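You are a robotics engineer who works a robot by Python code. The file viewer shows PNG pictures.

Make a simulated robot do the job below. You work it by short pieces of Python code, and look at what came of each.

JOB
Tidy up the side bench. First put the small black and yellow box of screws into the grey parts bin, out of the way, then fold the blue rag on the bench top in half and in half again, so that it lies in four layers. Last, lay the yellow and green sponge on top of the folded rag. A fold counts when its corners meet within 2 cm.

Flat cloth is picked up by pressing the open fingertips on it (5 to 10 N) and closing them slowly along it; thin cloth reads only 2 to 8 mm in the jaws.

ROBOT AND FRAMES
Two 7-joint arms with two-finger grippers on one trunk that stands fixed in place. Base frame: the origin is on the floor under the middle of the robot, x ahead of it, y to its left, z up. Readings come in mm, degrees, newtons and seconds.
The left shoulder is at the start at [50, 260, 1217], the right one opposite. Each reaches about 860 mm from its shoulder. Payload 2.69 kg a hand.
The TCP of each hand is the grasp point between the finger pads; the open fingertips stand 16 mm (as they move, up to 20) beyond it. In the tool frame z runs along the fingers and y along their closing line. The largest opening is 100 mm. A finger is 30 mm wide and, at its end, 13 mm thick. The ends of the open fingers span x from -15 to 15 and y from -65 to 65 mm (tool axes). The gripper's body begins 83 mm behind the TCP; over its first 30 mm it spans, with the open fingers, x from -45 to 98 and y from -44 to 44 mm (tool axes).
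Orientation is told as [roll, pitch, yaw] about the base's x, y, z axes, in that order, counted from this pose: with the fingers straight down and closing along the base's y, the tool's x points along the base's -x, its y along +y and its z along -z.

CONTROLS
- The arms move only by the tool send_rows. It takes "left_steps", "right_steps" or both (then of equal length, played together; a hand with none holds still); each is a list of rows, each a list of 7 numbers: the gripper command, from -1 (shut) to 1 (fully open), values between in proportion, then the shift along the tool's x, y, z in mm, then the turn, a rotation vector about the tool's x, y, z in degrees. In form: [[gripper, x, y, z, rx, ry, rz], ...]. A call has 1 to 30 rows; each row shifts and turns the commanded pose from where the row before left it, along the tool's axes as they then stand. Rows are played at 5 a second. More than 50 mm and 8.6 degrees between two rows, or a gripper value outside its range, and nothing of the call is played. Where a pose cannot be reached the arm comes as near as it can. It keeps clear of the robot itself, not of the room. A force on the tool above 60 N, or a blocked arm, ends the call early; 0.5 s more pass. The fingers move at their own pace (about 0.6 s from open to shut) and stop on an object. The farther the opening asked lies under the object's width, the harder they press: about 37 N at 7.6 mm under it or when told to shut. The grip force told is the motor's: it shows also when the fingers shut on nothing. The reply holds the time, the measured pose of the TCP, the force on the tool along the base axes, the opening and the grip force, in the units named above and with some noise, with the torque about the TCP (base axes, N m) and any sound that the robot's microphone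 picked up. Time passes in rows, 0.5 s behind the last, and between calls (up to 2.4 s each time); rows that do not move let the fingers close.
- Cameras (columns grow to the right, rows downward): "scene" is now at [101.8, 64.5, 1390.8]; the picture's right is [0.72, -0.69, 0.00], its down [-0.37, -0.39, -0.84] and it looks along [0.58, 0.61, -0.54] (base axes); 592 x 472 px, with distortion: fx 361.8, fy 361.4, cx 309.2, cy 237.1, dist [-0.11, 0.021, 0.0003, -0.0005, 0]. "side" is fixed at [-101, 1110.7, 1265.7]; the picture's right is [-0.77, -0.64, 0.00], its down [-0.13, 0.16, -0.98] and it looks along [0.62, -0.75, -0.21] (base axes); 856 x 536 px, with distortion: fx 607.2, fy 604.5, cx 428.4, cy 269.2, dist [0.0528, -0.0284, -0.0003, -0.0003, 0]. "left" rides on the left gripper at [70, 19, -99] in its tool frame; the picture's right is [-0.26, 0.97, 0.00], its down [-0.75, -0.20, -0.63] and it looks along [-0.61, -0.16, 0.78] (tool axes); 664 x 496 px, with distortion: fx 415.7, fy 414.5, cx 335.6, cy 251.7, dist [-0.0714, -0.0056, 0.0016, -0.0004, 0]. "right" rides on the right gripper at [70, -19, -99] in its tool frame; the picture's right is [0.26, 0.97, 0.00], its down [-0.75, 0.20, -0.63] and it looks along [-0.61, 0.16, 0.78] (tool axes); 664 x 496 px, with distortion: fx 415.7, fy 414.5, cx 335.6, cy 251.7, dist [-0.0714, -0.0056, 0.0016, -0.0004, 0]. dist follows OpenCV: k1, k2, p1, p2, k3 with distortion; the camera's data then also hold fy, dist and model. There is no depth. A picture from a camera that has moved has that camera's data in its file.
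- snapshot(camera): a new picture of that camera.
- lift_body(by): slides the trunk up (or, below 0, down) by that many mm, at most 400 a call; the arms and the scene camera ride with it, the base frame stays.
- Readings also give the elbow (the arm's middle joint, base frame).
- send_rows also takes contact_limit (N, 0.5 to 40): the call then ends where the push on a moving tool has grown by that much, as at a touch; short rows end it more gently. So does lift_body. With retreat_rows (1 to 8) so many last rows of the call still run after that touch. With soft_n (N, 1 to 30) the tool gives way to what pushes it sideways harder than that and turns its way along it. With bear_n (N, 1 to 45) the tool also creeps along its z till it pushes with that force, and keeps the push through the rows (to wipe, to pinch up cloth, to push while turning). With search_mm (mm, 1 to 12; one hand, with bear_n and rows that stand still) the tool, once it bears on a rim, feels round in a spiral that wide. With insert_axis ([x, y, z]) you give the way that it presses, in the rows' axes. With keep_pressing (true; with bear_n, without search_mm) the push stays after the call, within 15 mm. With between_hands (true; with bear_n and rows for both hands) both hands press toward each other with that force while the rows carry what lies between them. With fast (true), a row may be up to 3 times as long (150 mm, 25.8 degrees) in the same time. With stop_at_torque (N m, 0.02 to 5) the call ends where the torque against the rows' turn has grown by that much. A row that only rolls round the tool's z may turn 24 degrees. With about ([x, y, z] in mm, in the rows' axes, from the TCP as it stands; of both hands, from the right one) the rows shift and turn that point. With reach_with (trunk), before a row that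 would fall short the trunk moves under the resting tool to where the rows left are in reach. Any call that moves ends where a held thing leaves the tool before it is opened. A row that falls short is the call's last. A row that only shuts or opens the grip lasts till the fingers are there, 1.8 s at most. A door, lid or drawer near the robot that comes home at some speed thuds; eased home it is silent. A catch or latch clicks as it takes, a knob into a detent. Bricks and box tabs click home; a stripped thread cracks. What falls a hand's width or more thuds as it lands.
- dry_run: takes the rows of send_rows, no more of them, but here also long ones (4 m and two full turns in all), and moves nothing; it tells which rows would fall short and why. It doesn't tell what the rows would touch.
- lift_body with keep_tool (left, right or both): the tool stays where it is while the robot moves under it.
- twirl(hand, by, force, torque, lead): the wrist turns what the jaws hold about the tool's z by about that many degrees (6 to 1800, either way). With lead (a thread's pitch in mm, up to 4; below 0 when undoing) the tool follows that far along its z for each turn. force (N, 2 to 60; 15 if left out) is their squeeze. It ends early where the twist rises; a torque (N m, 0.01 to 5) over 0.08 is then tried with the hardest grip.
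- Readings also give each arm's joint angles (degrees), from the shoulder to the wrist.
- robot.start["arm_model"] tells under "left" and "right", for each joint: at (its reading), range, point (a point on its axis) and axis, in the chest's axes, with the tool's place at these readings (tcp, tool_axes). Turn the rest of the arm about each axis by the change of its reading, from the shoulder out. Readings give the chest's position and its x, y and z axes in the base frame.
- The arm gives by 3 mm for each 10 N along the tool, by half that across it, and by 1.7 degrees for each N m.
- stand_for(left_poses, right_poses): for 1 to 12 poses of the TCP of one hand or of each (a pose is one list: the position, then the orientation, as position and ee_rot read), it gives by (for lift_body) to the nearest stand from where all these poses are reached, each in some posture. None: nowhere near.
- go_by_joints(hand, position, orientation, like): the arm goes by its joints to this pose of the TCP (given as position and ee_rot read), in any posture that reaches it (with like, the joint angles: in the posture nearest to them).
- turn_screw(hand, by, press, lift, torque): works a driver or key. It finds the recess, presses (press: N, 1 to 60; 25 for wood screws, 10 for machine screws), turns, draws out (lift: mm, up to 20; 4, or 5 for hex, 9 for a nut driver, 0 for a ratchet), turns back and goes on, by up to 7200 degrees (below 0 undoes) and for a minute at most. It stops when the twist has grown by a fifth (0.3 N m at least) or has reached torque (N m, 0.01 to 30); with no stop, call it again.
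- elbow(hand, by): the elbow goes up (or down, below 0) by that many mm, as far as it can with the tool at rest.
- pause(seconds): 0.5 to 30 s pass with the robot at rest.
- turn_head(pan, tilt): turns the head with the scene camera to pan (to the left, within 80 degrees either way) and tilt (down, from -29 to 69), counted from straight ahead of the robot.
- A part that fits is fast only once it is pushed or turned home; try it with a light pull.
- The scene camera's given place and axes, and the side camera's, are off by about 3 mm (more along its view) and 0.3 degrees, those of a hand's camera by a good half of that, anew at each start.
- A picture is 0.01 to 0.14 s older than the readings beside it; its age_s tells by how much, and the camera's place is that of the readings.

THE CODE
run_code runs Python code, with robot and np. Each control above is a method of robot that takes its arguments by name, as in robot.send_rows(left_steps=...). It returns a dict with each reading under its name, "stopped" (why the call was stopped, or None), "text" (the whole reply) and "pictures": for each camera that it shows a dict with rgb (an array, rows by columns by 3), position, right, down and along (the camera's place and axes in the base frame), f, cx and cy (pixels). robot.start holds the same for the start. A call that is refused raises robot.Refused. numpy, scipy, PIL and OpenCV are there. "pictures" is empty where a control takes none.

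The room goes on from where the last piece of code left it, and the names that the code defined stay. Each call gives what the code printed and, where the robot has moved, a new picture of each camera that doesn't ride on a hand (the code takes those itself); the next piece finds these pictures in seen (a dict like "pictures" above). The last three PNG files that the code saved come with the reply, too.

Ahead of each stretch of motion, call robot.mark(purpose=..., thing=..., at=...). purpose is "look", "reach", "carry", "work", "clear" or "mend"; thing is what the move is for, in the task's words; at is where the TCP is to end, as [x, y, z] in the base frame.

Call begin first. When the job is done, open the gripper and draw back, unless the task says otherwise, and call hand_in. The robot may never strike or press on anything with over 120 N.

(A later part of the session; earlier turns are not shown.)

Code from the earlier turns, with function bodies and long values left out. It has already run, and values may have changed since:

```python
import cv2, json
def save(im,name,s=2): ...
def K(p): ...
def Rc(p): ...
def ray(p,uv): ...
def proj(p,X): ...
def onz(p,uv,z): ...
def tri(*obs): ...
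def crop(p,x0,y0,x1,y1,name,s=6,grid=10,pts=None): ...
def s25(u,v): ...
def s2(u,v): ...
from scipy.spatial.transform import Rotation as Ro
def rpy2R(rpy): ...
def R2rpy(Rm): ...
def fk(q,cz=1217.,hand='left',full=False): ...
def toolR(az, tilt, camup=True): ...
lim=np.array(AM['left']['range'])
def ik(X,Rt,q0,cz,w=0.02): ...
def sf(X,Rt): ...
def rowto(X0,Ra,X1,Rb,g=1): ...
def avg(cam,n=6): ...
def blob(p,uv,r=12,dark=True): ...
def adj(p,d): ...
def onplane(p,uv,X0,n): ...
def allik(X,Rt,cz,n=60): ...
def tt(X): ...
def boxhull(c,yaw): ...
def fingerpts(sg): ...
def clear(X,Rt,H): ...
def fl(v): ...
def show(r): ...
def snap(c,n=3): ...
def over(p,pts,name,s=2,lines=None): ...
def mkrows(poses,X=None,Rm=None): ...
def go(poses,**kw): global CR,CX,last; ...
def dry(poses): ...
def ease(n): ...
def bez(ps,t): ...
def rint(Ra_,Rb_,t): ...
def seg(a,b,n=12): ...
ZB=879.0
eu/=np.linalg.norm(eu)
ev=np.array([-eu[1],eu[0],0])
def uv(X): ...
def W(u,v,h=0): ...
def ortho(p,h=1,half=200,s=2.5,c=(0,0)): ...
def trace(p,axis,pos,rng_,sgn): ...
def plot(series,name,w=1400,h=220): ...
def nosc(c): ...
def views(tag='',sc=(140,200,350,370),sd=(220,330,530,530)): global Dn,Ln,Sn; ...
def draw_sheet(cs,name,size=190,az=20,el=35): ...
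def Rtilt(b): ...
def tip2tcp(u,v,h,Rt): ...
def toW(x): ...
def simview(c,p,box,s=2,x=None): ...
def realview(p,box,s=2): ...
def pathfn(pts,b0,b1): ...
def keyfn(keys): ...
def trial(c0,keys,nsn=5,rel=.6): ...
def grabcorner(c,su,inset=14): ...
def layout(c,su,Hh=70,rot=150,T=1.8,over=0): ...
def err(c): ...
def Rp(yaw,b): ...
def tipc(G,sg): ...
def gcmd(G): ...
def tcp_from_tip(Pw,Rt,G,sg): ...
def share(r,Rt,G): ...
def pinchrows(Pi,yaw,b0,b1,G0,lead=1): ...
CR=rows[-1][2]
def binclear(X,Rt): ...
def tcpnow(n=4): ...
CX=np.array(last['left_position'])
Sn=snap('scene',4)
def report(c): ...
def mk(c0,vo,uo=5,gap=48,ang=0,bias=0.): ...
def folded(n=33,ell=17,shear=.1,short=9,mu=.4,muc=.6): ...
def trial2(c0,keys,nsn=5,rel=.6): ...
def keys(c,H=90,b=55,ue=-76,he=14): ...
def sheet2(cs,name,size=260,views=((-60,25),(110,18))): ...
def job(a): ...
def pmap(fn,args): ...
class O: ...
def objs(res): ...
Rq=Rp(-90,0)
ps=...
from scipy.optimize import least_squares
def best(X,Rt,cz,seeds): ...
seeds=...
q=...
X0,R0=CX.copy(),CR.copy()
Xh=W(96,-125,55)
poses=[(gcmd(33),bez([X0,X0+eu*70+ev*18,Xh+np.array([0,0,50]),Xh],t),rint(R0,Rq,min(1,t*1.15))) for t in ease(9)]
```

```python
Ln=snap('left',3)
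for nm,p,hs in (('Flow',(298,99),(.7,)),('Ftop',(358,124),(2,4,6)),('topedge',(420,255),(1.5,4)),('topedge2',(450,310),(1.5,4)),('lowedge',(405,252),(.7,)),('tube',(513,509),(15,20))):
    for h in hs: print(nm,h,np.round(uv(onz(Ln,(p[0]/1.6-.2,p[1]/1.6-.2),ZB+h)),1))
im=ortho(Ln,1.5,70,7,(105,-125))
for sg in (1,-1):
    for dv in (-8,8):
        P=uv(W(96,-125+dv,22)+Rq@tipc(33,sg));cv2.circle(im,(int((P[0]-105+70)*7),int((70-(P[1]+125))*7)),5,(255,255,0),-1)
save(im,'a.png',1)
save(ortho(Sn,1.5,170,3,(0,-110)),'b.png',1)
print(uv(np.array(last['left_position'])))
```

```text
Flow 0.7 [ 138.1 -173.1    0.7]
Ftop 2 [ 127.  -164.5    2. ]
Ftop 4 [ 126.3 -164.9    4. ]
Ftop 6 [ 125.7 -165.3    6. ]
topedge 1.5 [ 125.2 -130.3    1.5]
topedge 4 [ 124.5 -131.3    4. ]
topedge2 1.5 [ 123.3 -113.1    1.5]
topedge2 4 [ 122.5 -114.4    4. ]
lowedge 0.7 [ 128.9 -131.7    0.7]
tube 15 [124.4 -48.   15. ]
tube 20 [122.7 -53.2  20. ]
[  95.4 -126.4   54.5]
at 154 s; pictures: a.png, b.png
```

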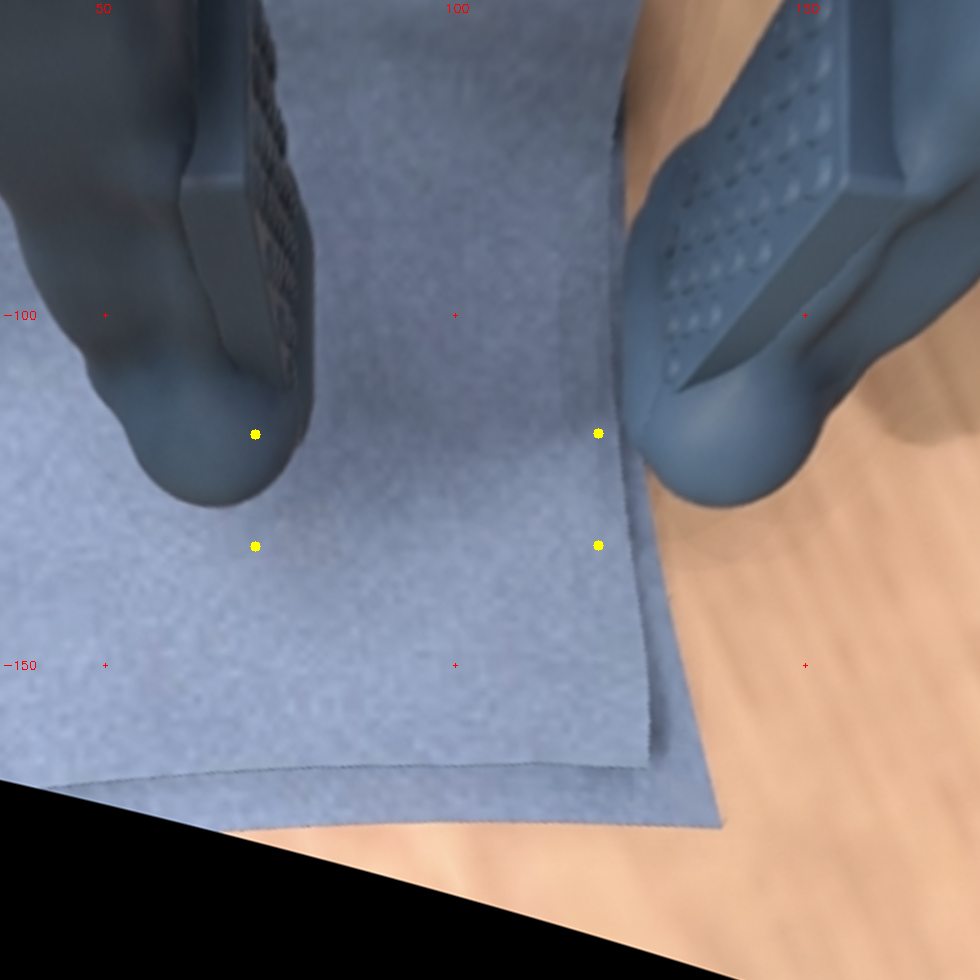

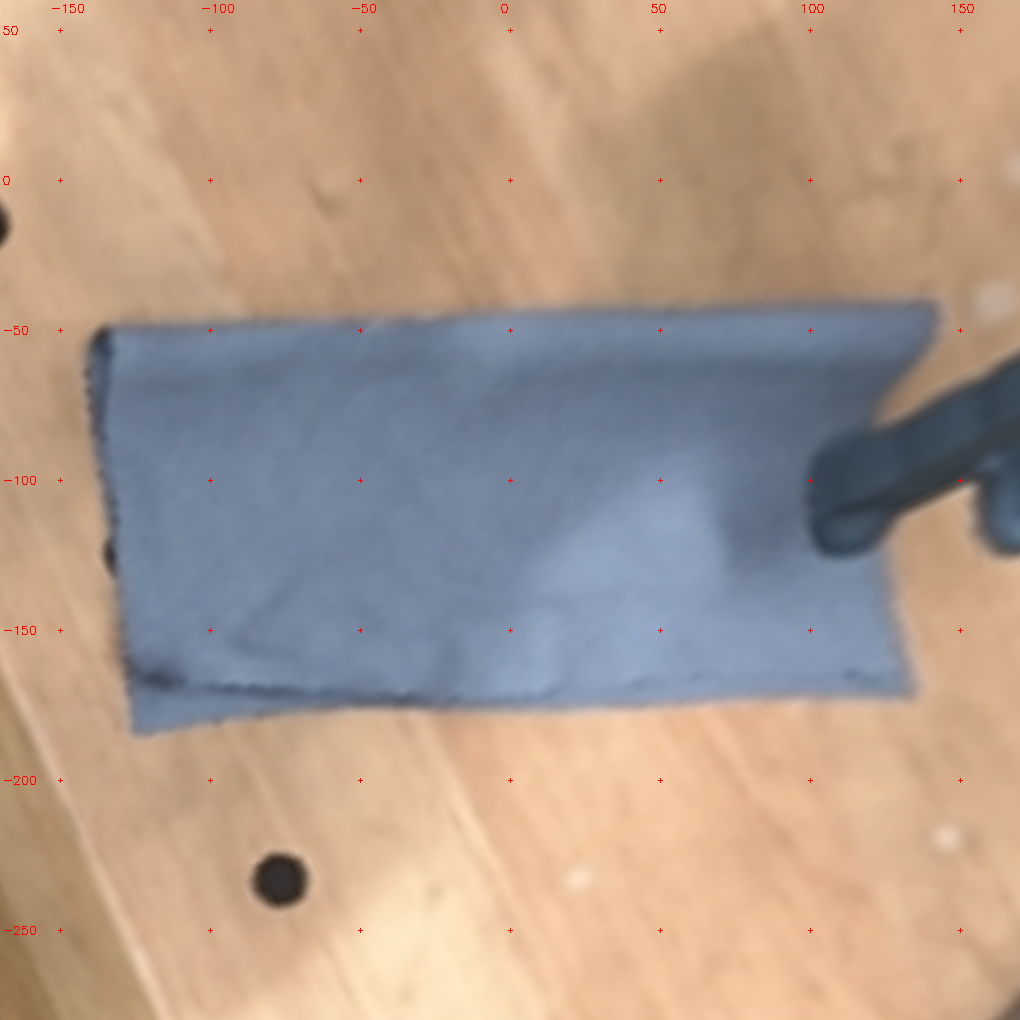

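```python
X0=CX.copy();Xc=W(95.5,-133,25.5)
poses=[(gcmd(33),bez([X0,np.r_[Xc[:2],X0[2]-8],Xc],t),Rq) for t in ease(4)]
robot.mark(purpose='reach',thing='blue rag',at=fl(W(95.5,-133,21)))
go(poses)
r=go([(gcmd(33),CX,Rq)]*4,bear_n=7)
print(uv(CX));share(r,Rq,33)
views()
```

```text
stopped None; time 155.1; left_position [546.8, 487.4, 903.7]; left_ee_rot [0.0, 0.1, 110.4]; left_wrist_force [-0.4, 0.5, 0.0]; left_ft_torque [0.01, -0.02, 0.0]; left_finger_gap 32.8; left_gripper_force 0.0; left_joint angles [94.1, 56.3, -117.3, 69.5, -78.7, 68.5, -59.0]; left_elbow [248.2, 524.6, 1222.6]; chest position [-0.1, -0.2, 1216.5]; ["left joints allow a turn about the tool's z of: [110.0, -230.0]"]
stopped None; time 156.0; left_position [546.1, 489.1, 901.5]; left_ee_rot [-0.2, 0.3, 110.5]; left_wrist_force [-1.9, 0.8, 7.9]; left_ft_torque [0.03, -0.03, 0.01]; left_finger_gap 32.4; left_gripper_force 0.0; left_joint angles [93.6, 56.1, -117.2, 69.1, -78.8, 68.0, -59.0]; left_elbow [253.3, 525.6, 1218.8]; chest position [-1.6, -0.7, 1216.6]; ["left joints allow a turn about the tool's z of: [110.0, -230.0]"]
[  94.1 -134.2   22.5]
F tool [-1.4  1.5 -7.9] load at tool x,y 1.3 -8.6 tips at +- 24.5
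at 156 s; pictures: scene, side, a.png, b.png, c.png
```

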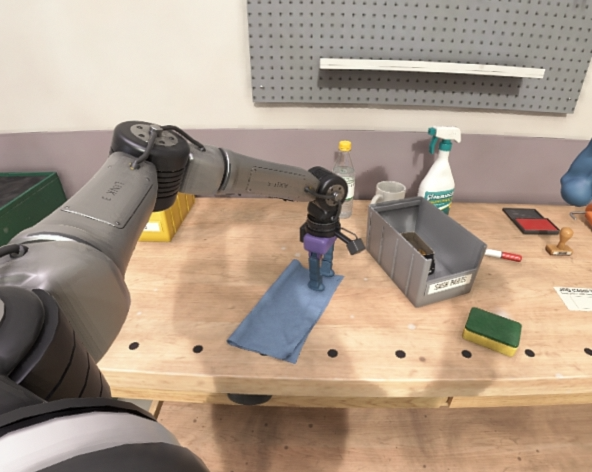

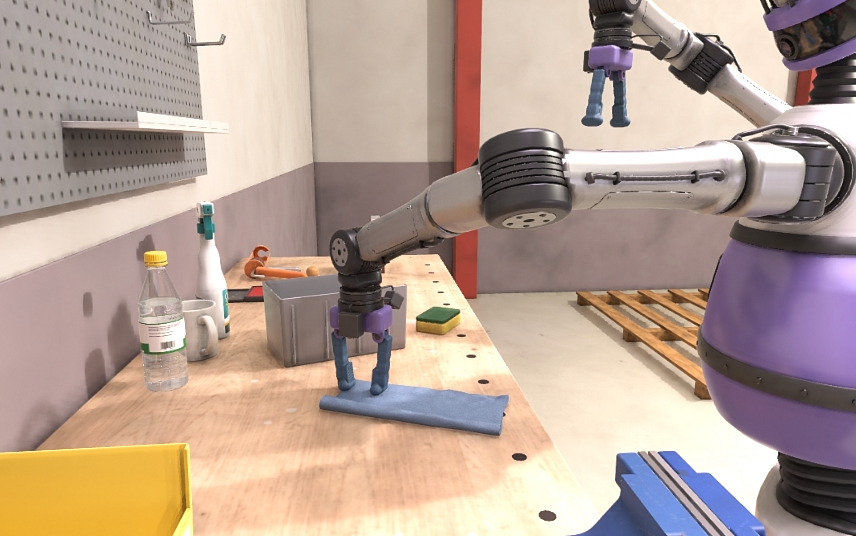

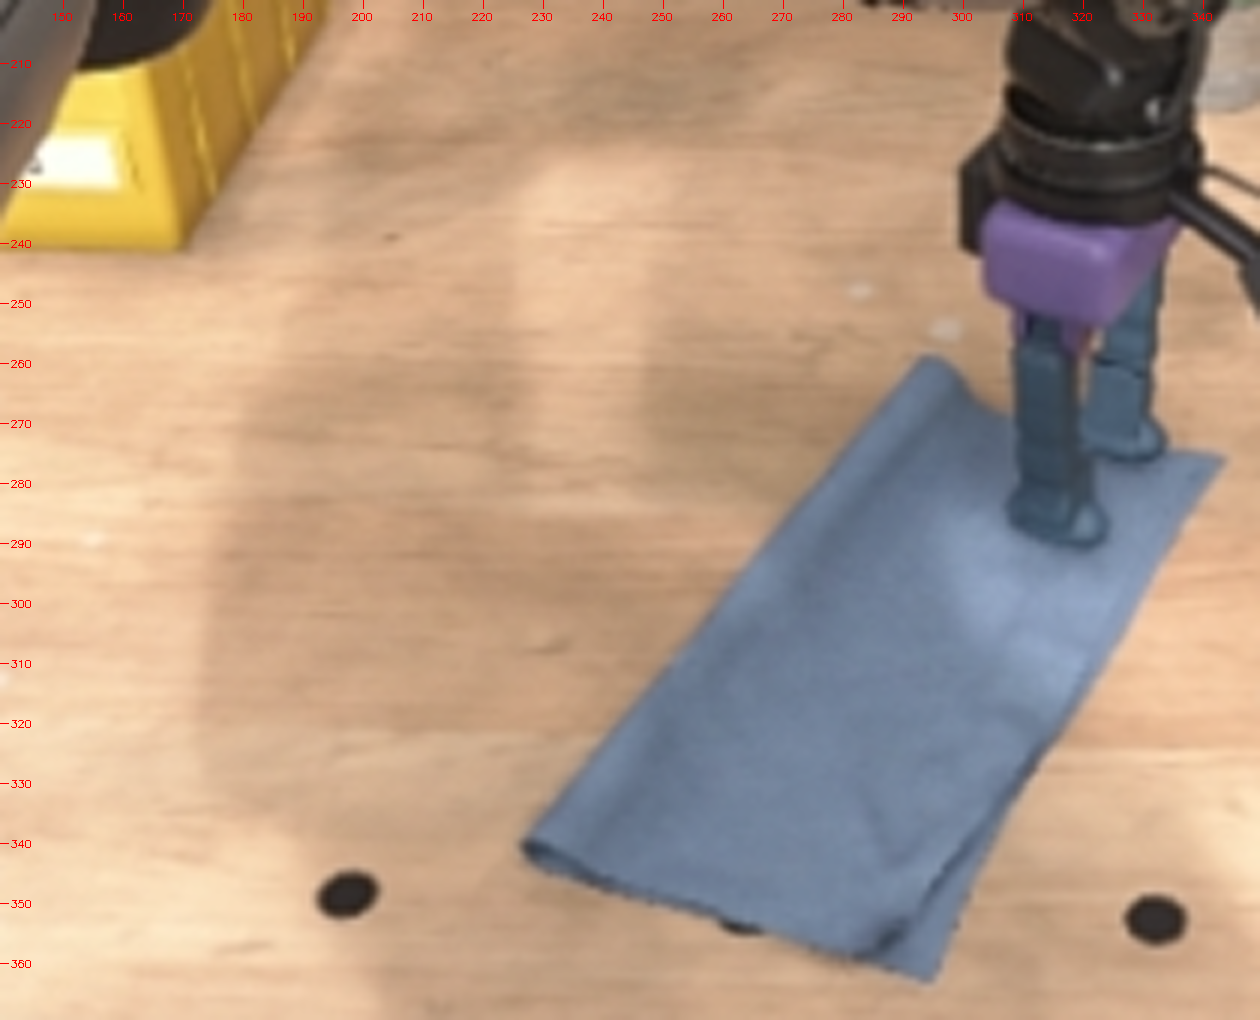

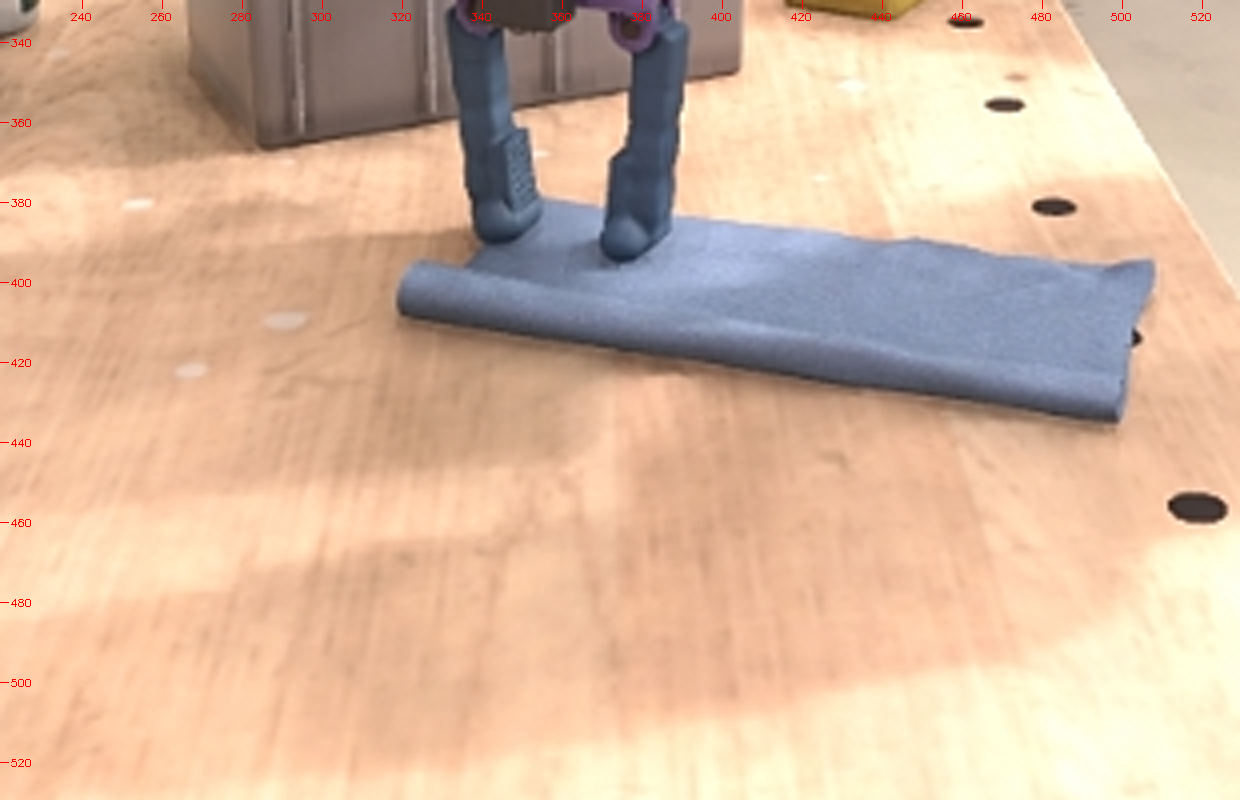

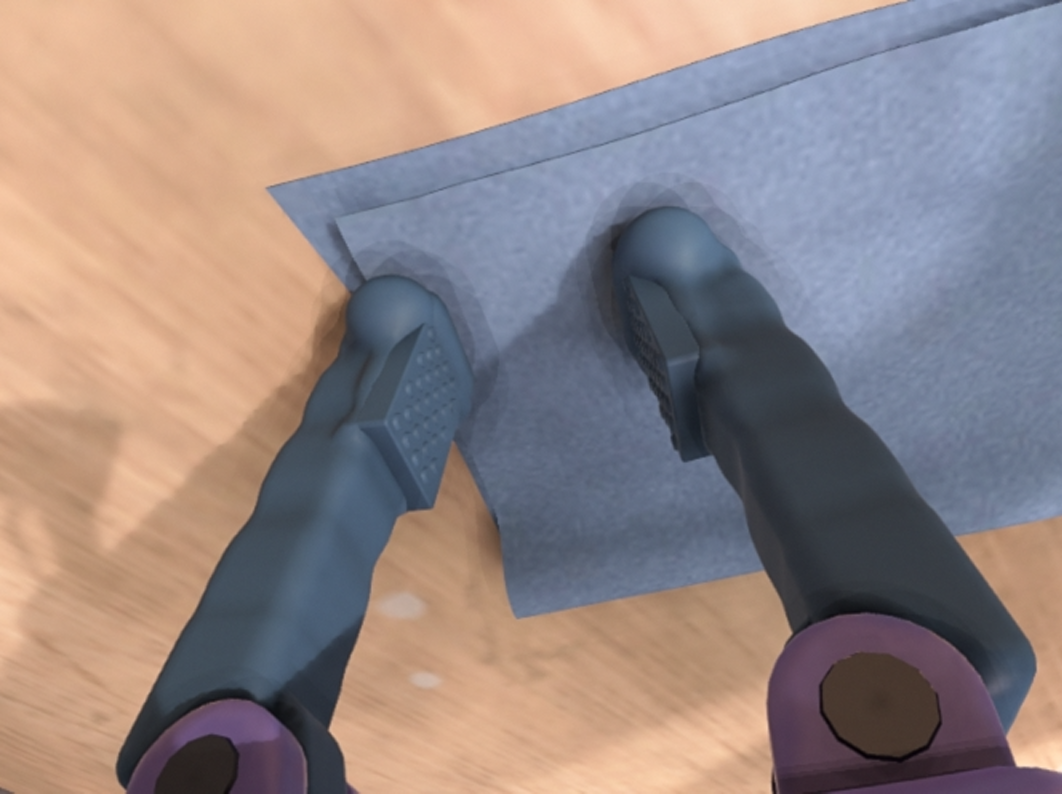

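```python
CR=Rq.copy();Xg0=CX.copy()
Po=CX+Rq@tipc(33,-1)
Gs=list(np.linspace(33,0,11)[1:]);Ga=Gs+[0,0,0];Gg=[33]+Gs+[0,0]
poses=[(gcmd(gg),tcp_from_tip(Po,Rq,max(ga,3),-1),Rq) for ga,gg in zip(Ga,Gg)]
robot.mark(purpose='work',thing='blue rag',at=fl(poses[-1][1]))
r=go(poses,bear_n=7)
print(uv(CX))
views()
```

```text
stopped None; time 163.7; left_position [562.8, 492.6, 898.3]; left_ee_rot [-0.3, -0.1, 110.5]; left_wrist_force [-0.4, -0.9, 7.4]; left_ft_torque [0.01, -0.01, -0.01]; left_finger_gap 2.3; left_gripper_force 4.6; left_joint angles [92.0, 53.3, -116.3, 63.7, -77.5, 68.4, -61.7]; left_elbow [262.8, 515.5, 1215.3]; chest position [-1.4, -0.8, 1216.5]; ["left joints allow a turn about the tool's z of: [110.0, -240.0]"]
[ 111.  -136.8   19.3]
at 164 s; pictures: scene, side, a.png, b.png, c.png
```

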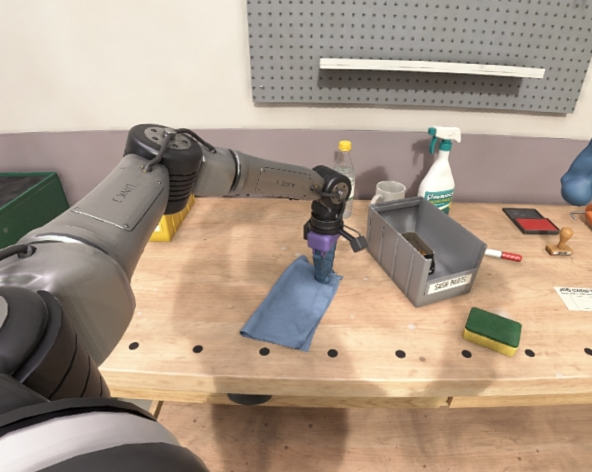

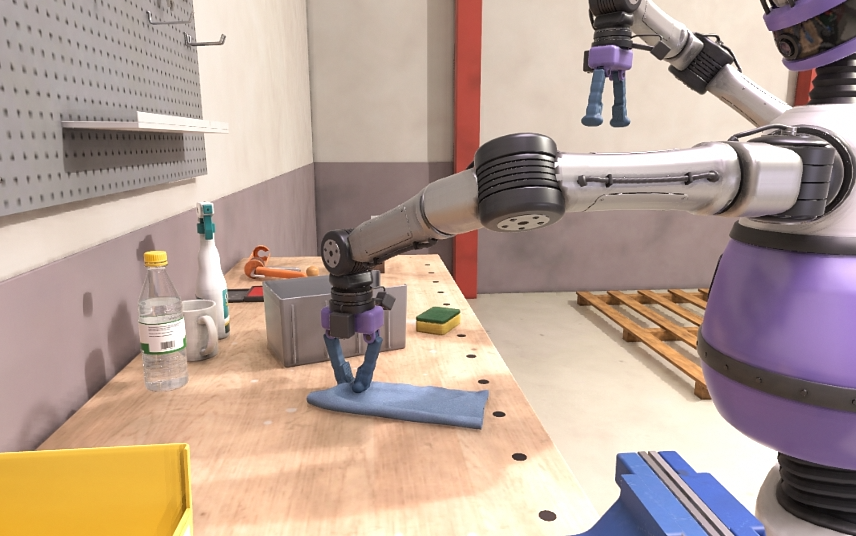

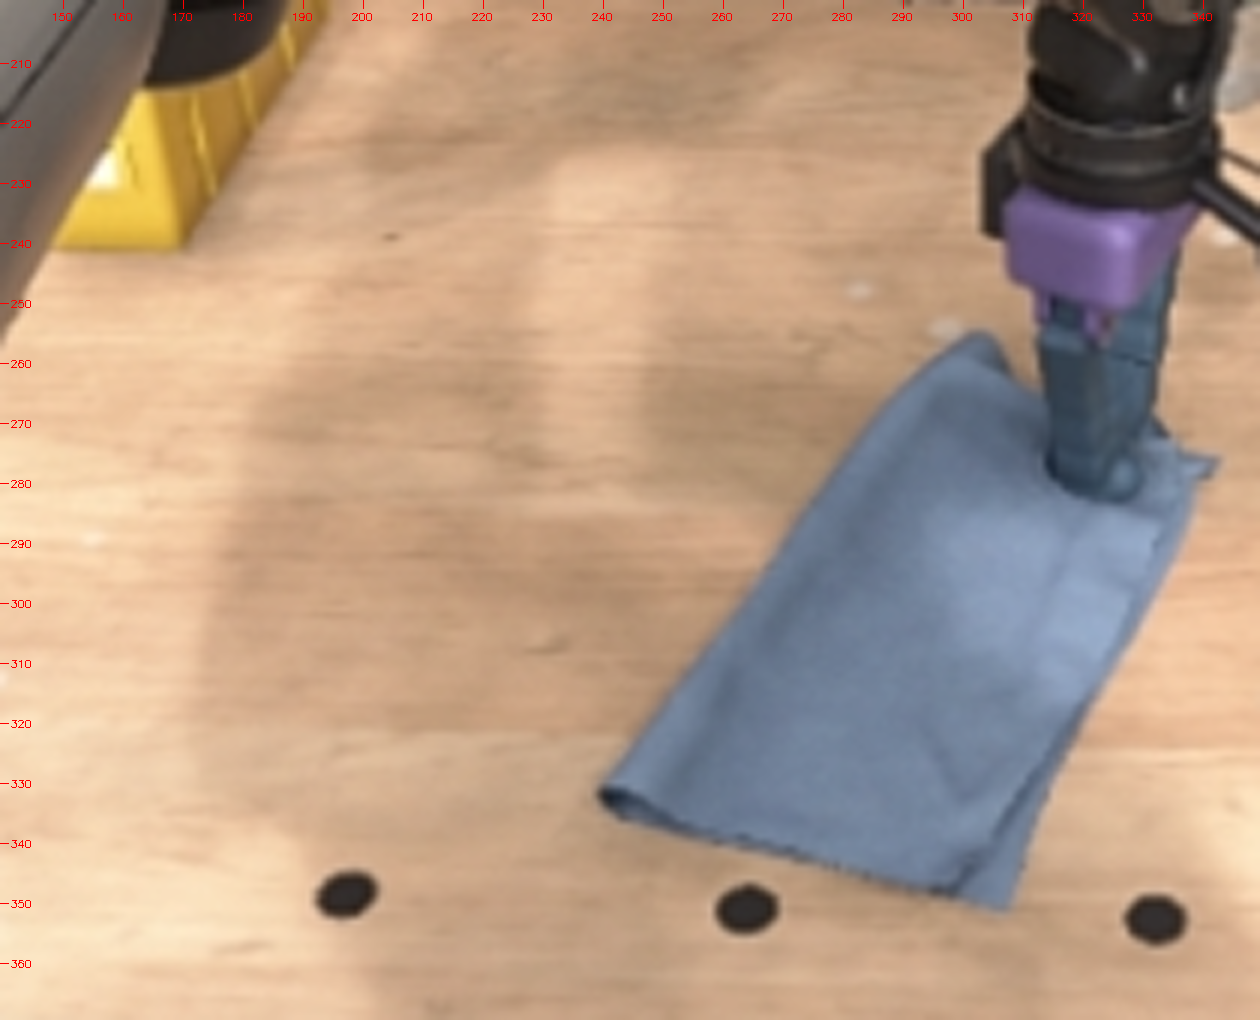

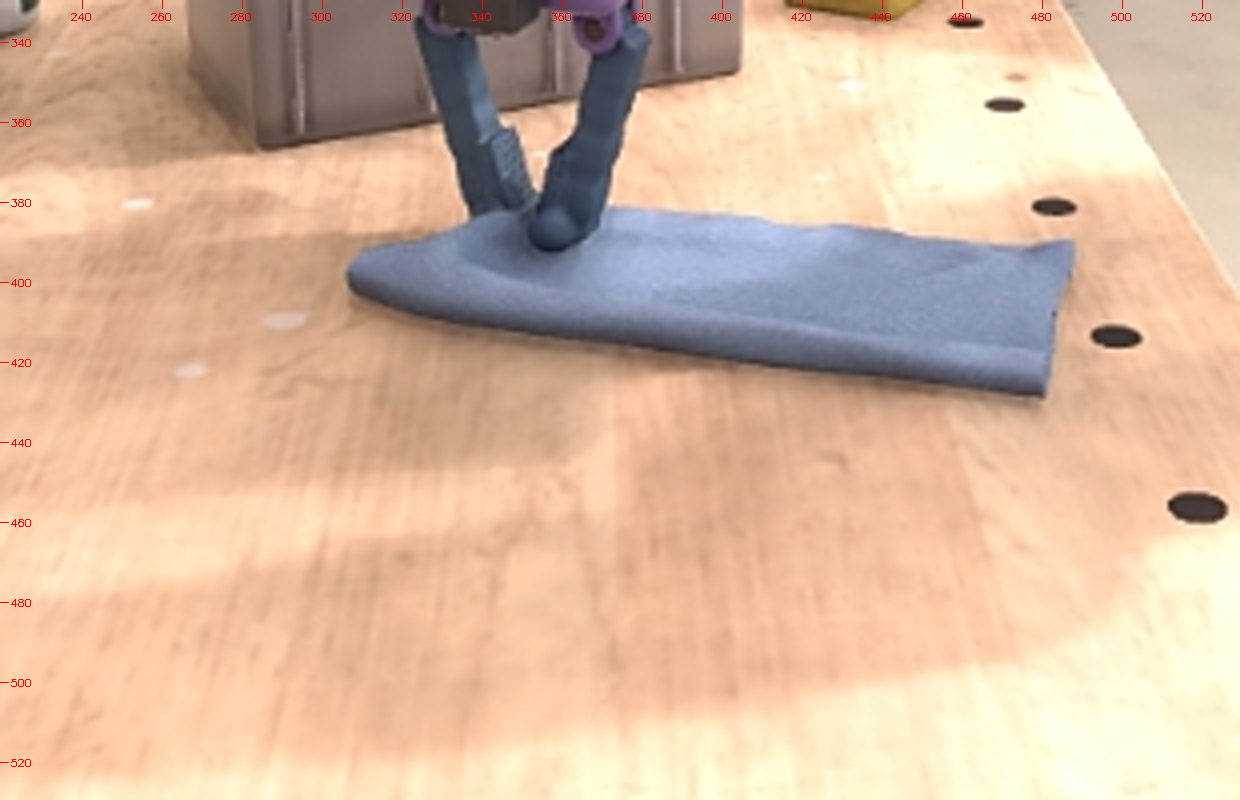

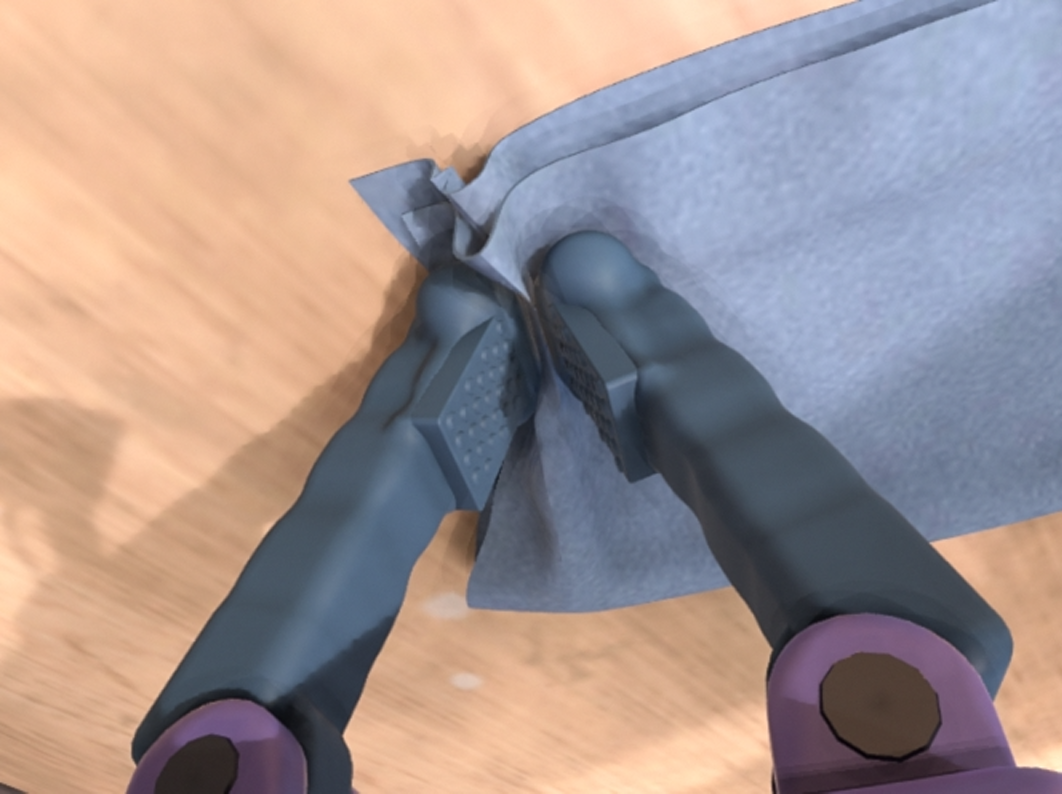

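```python
Ln=snap('left',4);Dn=snap('side',4);Rn=snap('right',4)
crop(Ln,205,80,405,300,'a.png',5);crop(Dn,300,360,400,420,'b.png',12)
print(proj(Rn,CX));crop(Rn,540,200,640,280,'c.png',10)
print(last['text'])
```

```text
[[590.  233.8]]
time: 163.7
left_position: [562.8, 492.6, 898.3]
left_ee_rot: [-0.3, -0.1, 110.5]
left_wrist_force: [-0.4, -0.9, 7.4]
left_mean force: [-0.31, -0.47, 6.85]
left_ft_torque: [0.01, -0.01, -0.01]
left_finger_gap: 2.3
left_gripper_force: 4.6
left_joint angles: [92.0, 53.3, -116.3, 63.7, -77.5, 68.4, -61.7]
left_elbow: [262.8, 515.5, 1215.3]
right_position: [374.6, 29.9, 1304.1]
right_ee_rot: [0.0, -0.1, 0.0]
right_wrist_force: [-0.5, -0.5, 0.4]
right_mean force: [-0.23, 0.07, 0.03]
right_ft_torque: [0.04, -0.01, 0.01]
right_finger_gap: 100.0
right_gripper_force: 0.1
right_joint angles: [126.7, 5.2, -82.9, 79.7, 125.2, -104.8, 81.5]
right_elbow: [314.4, -271.0, 1415.8]
left joints allow a turn about the tool's z of: [110.0, -240.0]
trunk travel left (down, up): [-278.0, 45.0]
chest position: [-1.4, -0.8, 1216.5]
chest axes: [[1.0, 0.0, 0.0007], [0.0, 1.0, 0.0006], [-0.0007, -0.0006, 1.0]]
head pan, tilt: [46.2, 32.5]
at 164 s; pictures: a.png, b.png, c.png
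```

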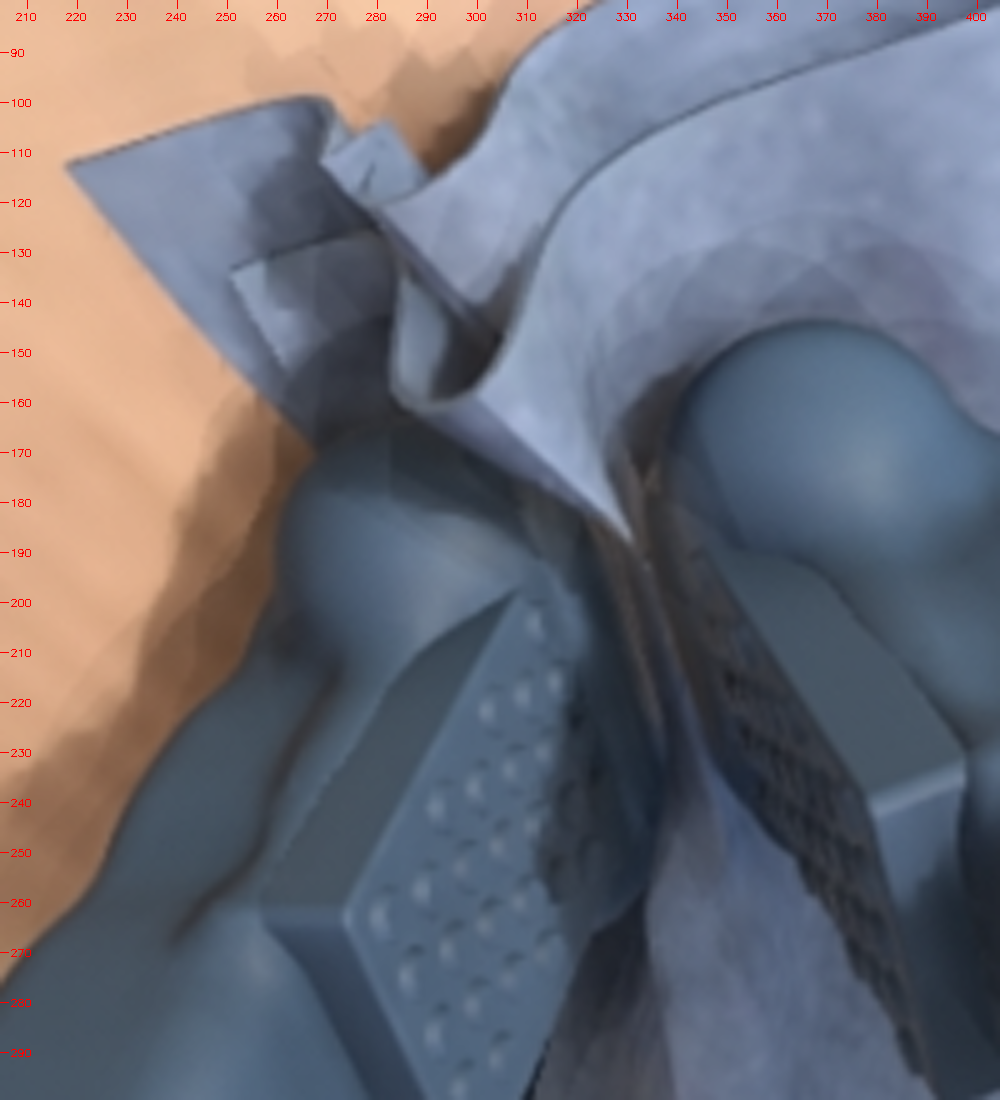

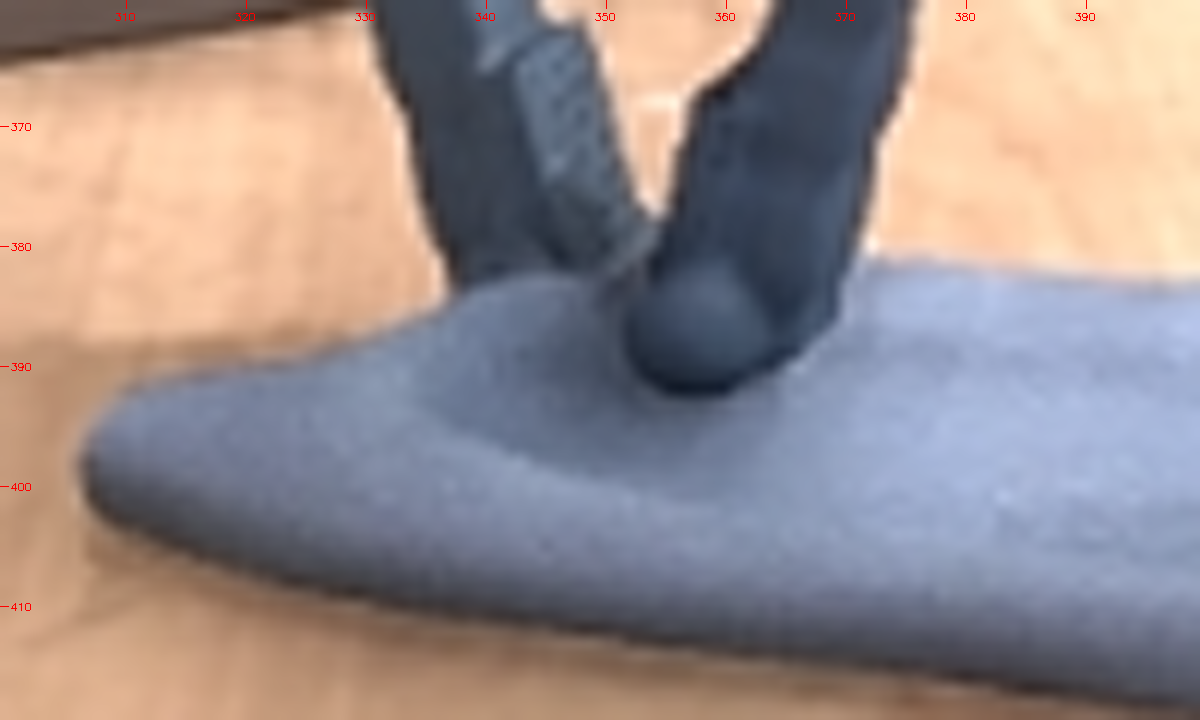

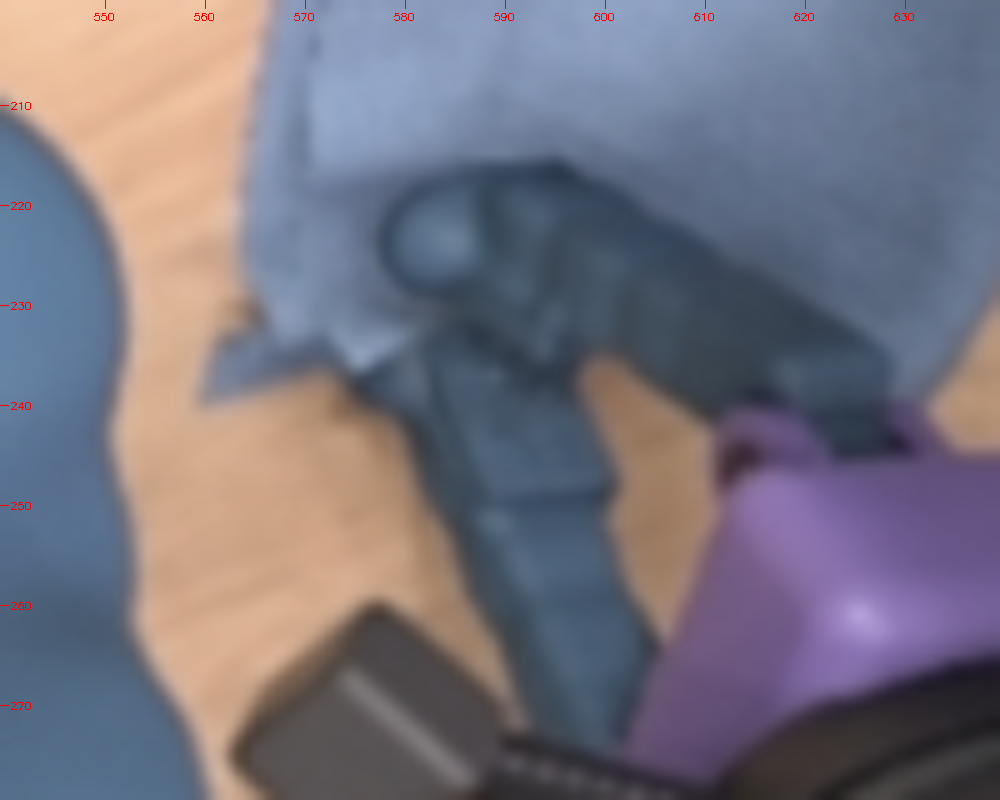

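```python
Sn=snap('scene',4)
crop(Dn,455,380,500,435,'a.png',16,grid=5);crop(Sn,230,320,320,360,'b.png',14,grid=5);crop(Rn,575,70,664,130,'c.png',12)
```

```text
at 164 s; pictures: a.png, b.png, c.png
```

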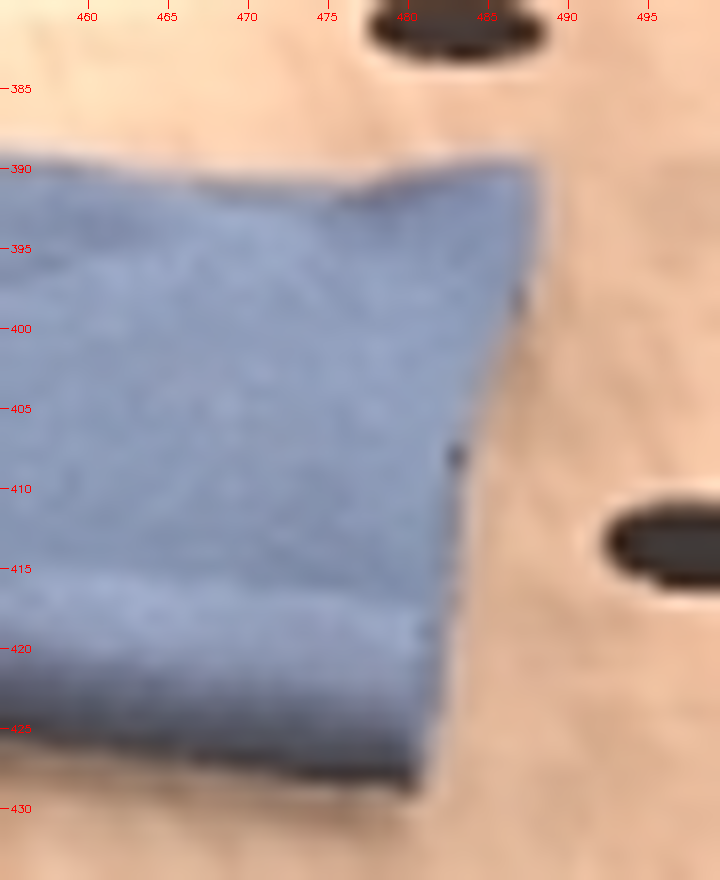

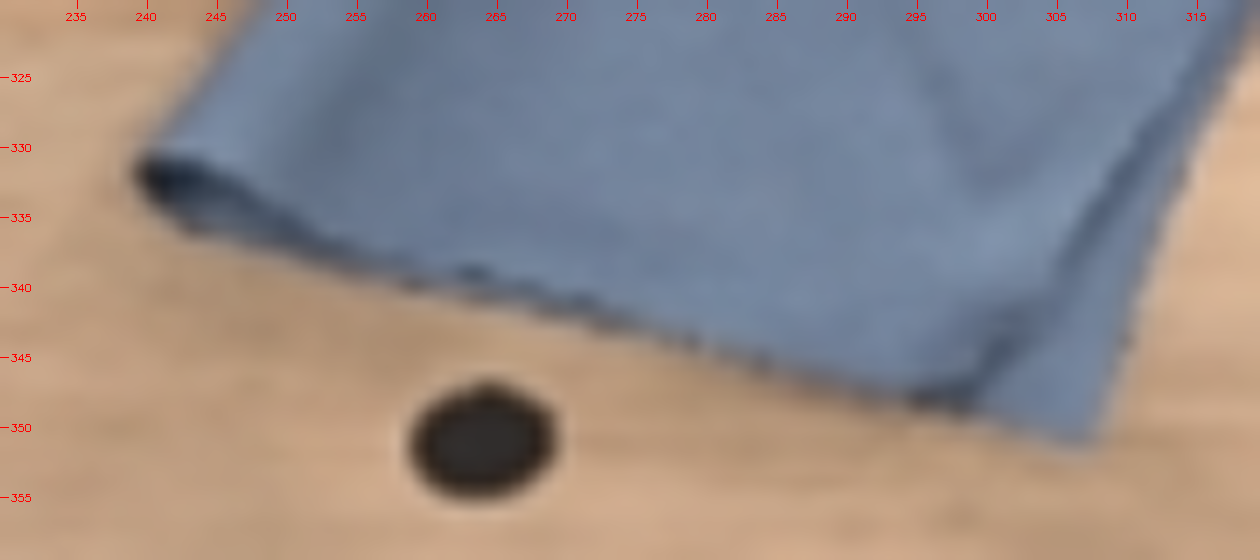

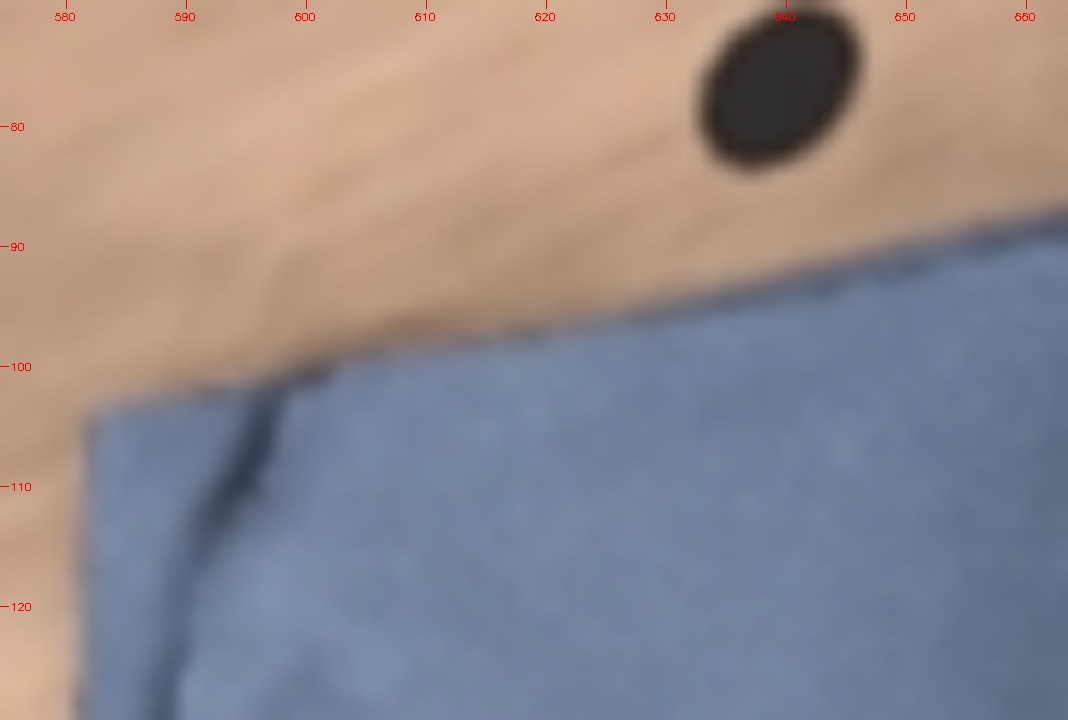

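```python
print('Nlow',uv(onz(Sn,(307.8,351.8),ZB+.7)),uv(onz(Rn,(581.5,104.2),ZB+.7)))
T,e=tri((Dn,(488.2,389.3)),(Sn,(297.5,346.3)));print('Ntop',uv(T),e)
T,e=tri((Dn,(481.8,424.5)),(Sn,(239,332)));print('tube near',uv(T),e)
def pin(u,v,h,b,yaw=-90):
    Rt=Rp(yaw,b);return W(u,v,h)-Rt[:,2]*9,Rt
CX=CX-np.array([0,0,2.]);CR=Rq.copy()
P0=uv(CX+Rq[:,2]*9);print(P0)
poses=[(-1,*pin(P0[0]-du,P0[1]-dv,P0[2]+dh,b)) for du,dv,dh,b in((0.5,0,4,0),(4,.3,12,1),(11,.7,23,3),(20,1.1,35,5.5),(27,1.5,43,7.5))]
robot.mark(purpose='work',thing='blue rag',at=fl(pin(-52,-142,26,36)[0]))
go(poses)
views()
```

```text
Nlow [ -92.7 -193.7    0.7] [ -92.5 -194.2    0.7]
Ntop [ -97.5 -176.1   11.7] [0.3, 0.3]
tube near [-115.   -64.     9.5] [0.3, 0.3]
[ 111.  -136.8    8.3]
stopped None; time 165.5; left_position [535.4, 483.2, 938.2]; left_ee_rot [-7.4, 0.0, 110.6]; left_wrist_force [-0.4, 0.1, 0.0]; left_ft_torque [0.03, -0.02, 0.01]; left_finger_gap 2.2; left_gripper_force 3.9; left_joint angles [99.9, 63.4, -117.3, 83.1, -88.0, 66.6, -50.1]; left_elbow [210.4, 546.9, 1237.2]; chest position [-0.0, -0.3, 1216.5]; ["left joints allow a turn about the tool's z of: [120.0, -220.0]"]
at 166 s; pictures: scene, side, a.png, b.png, c.png
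```

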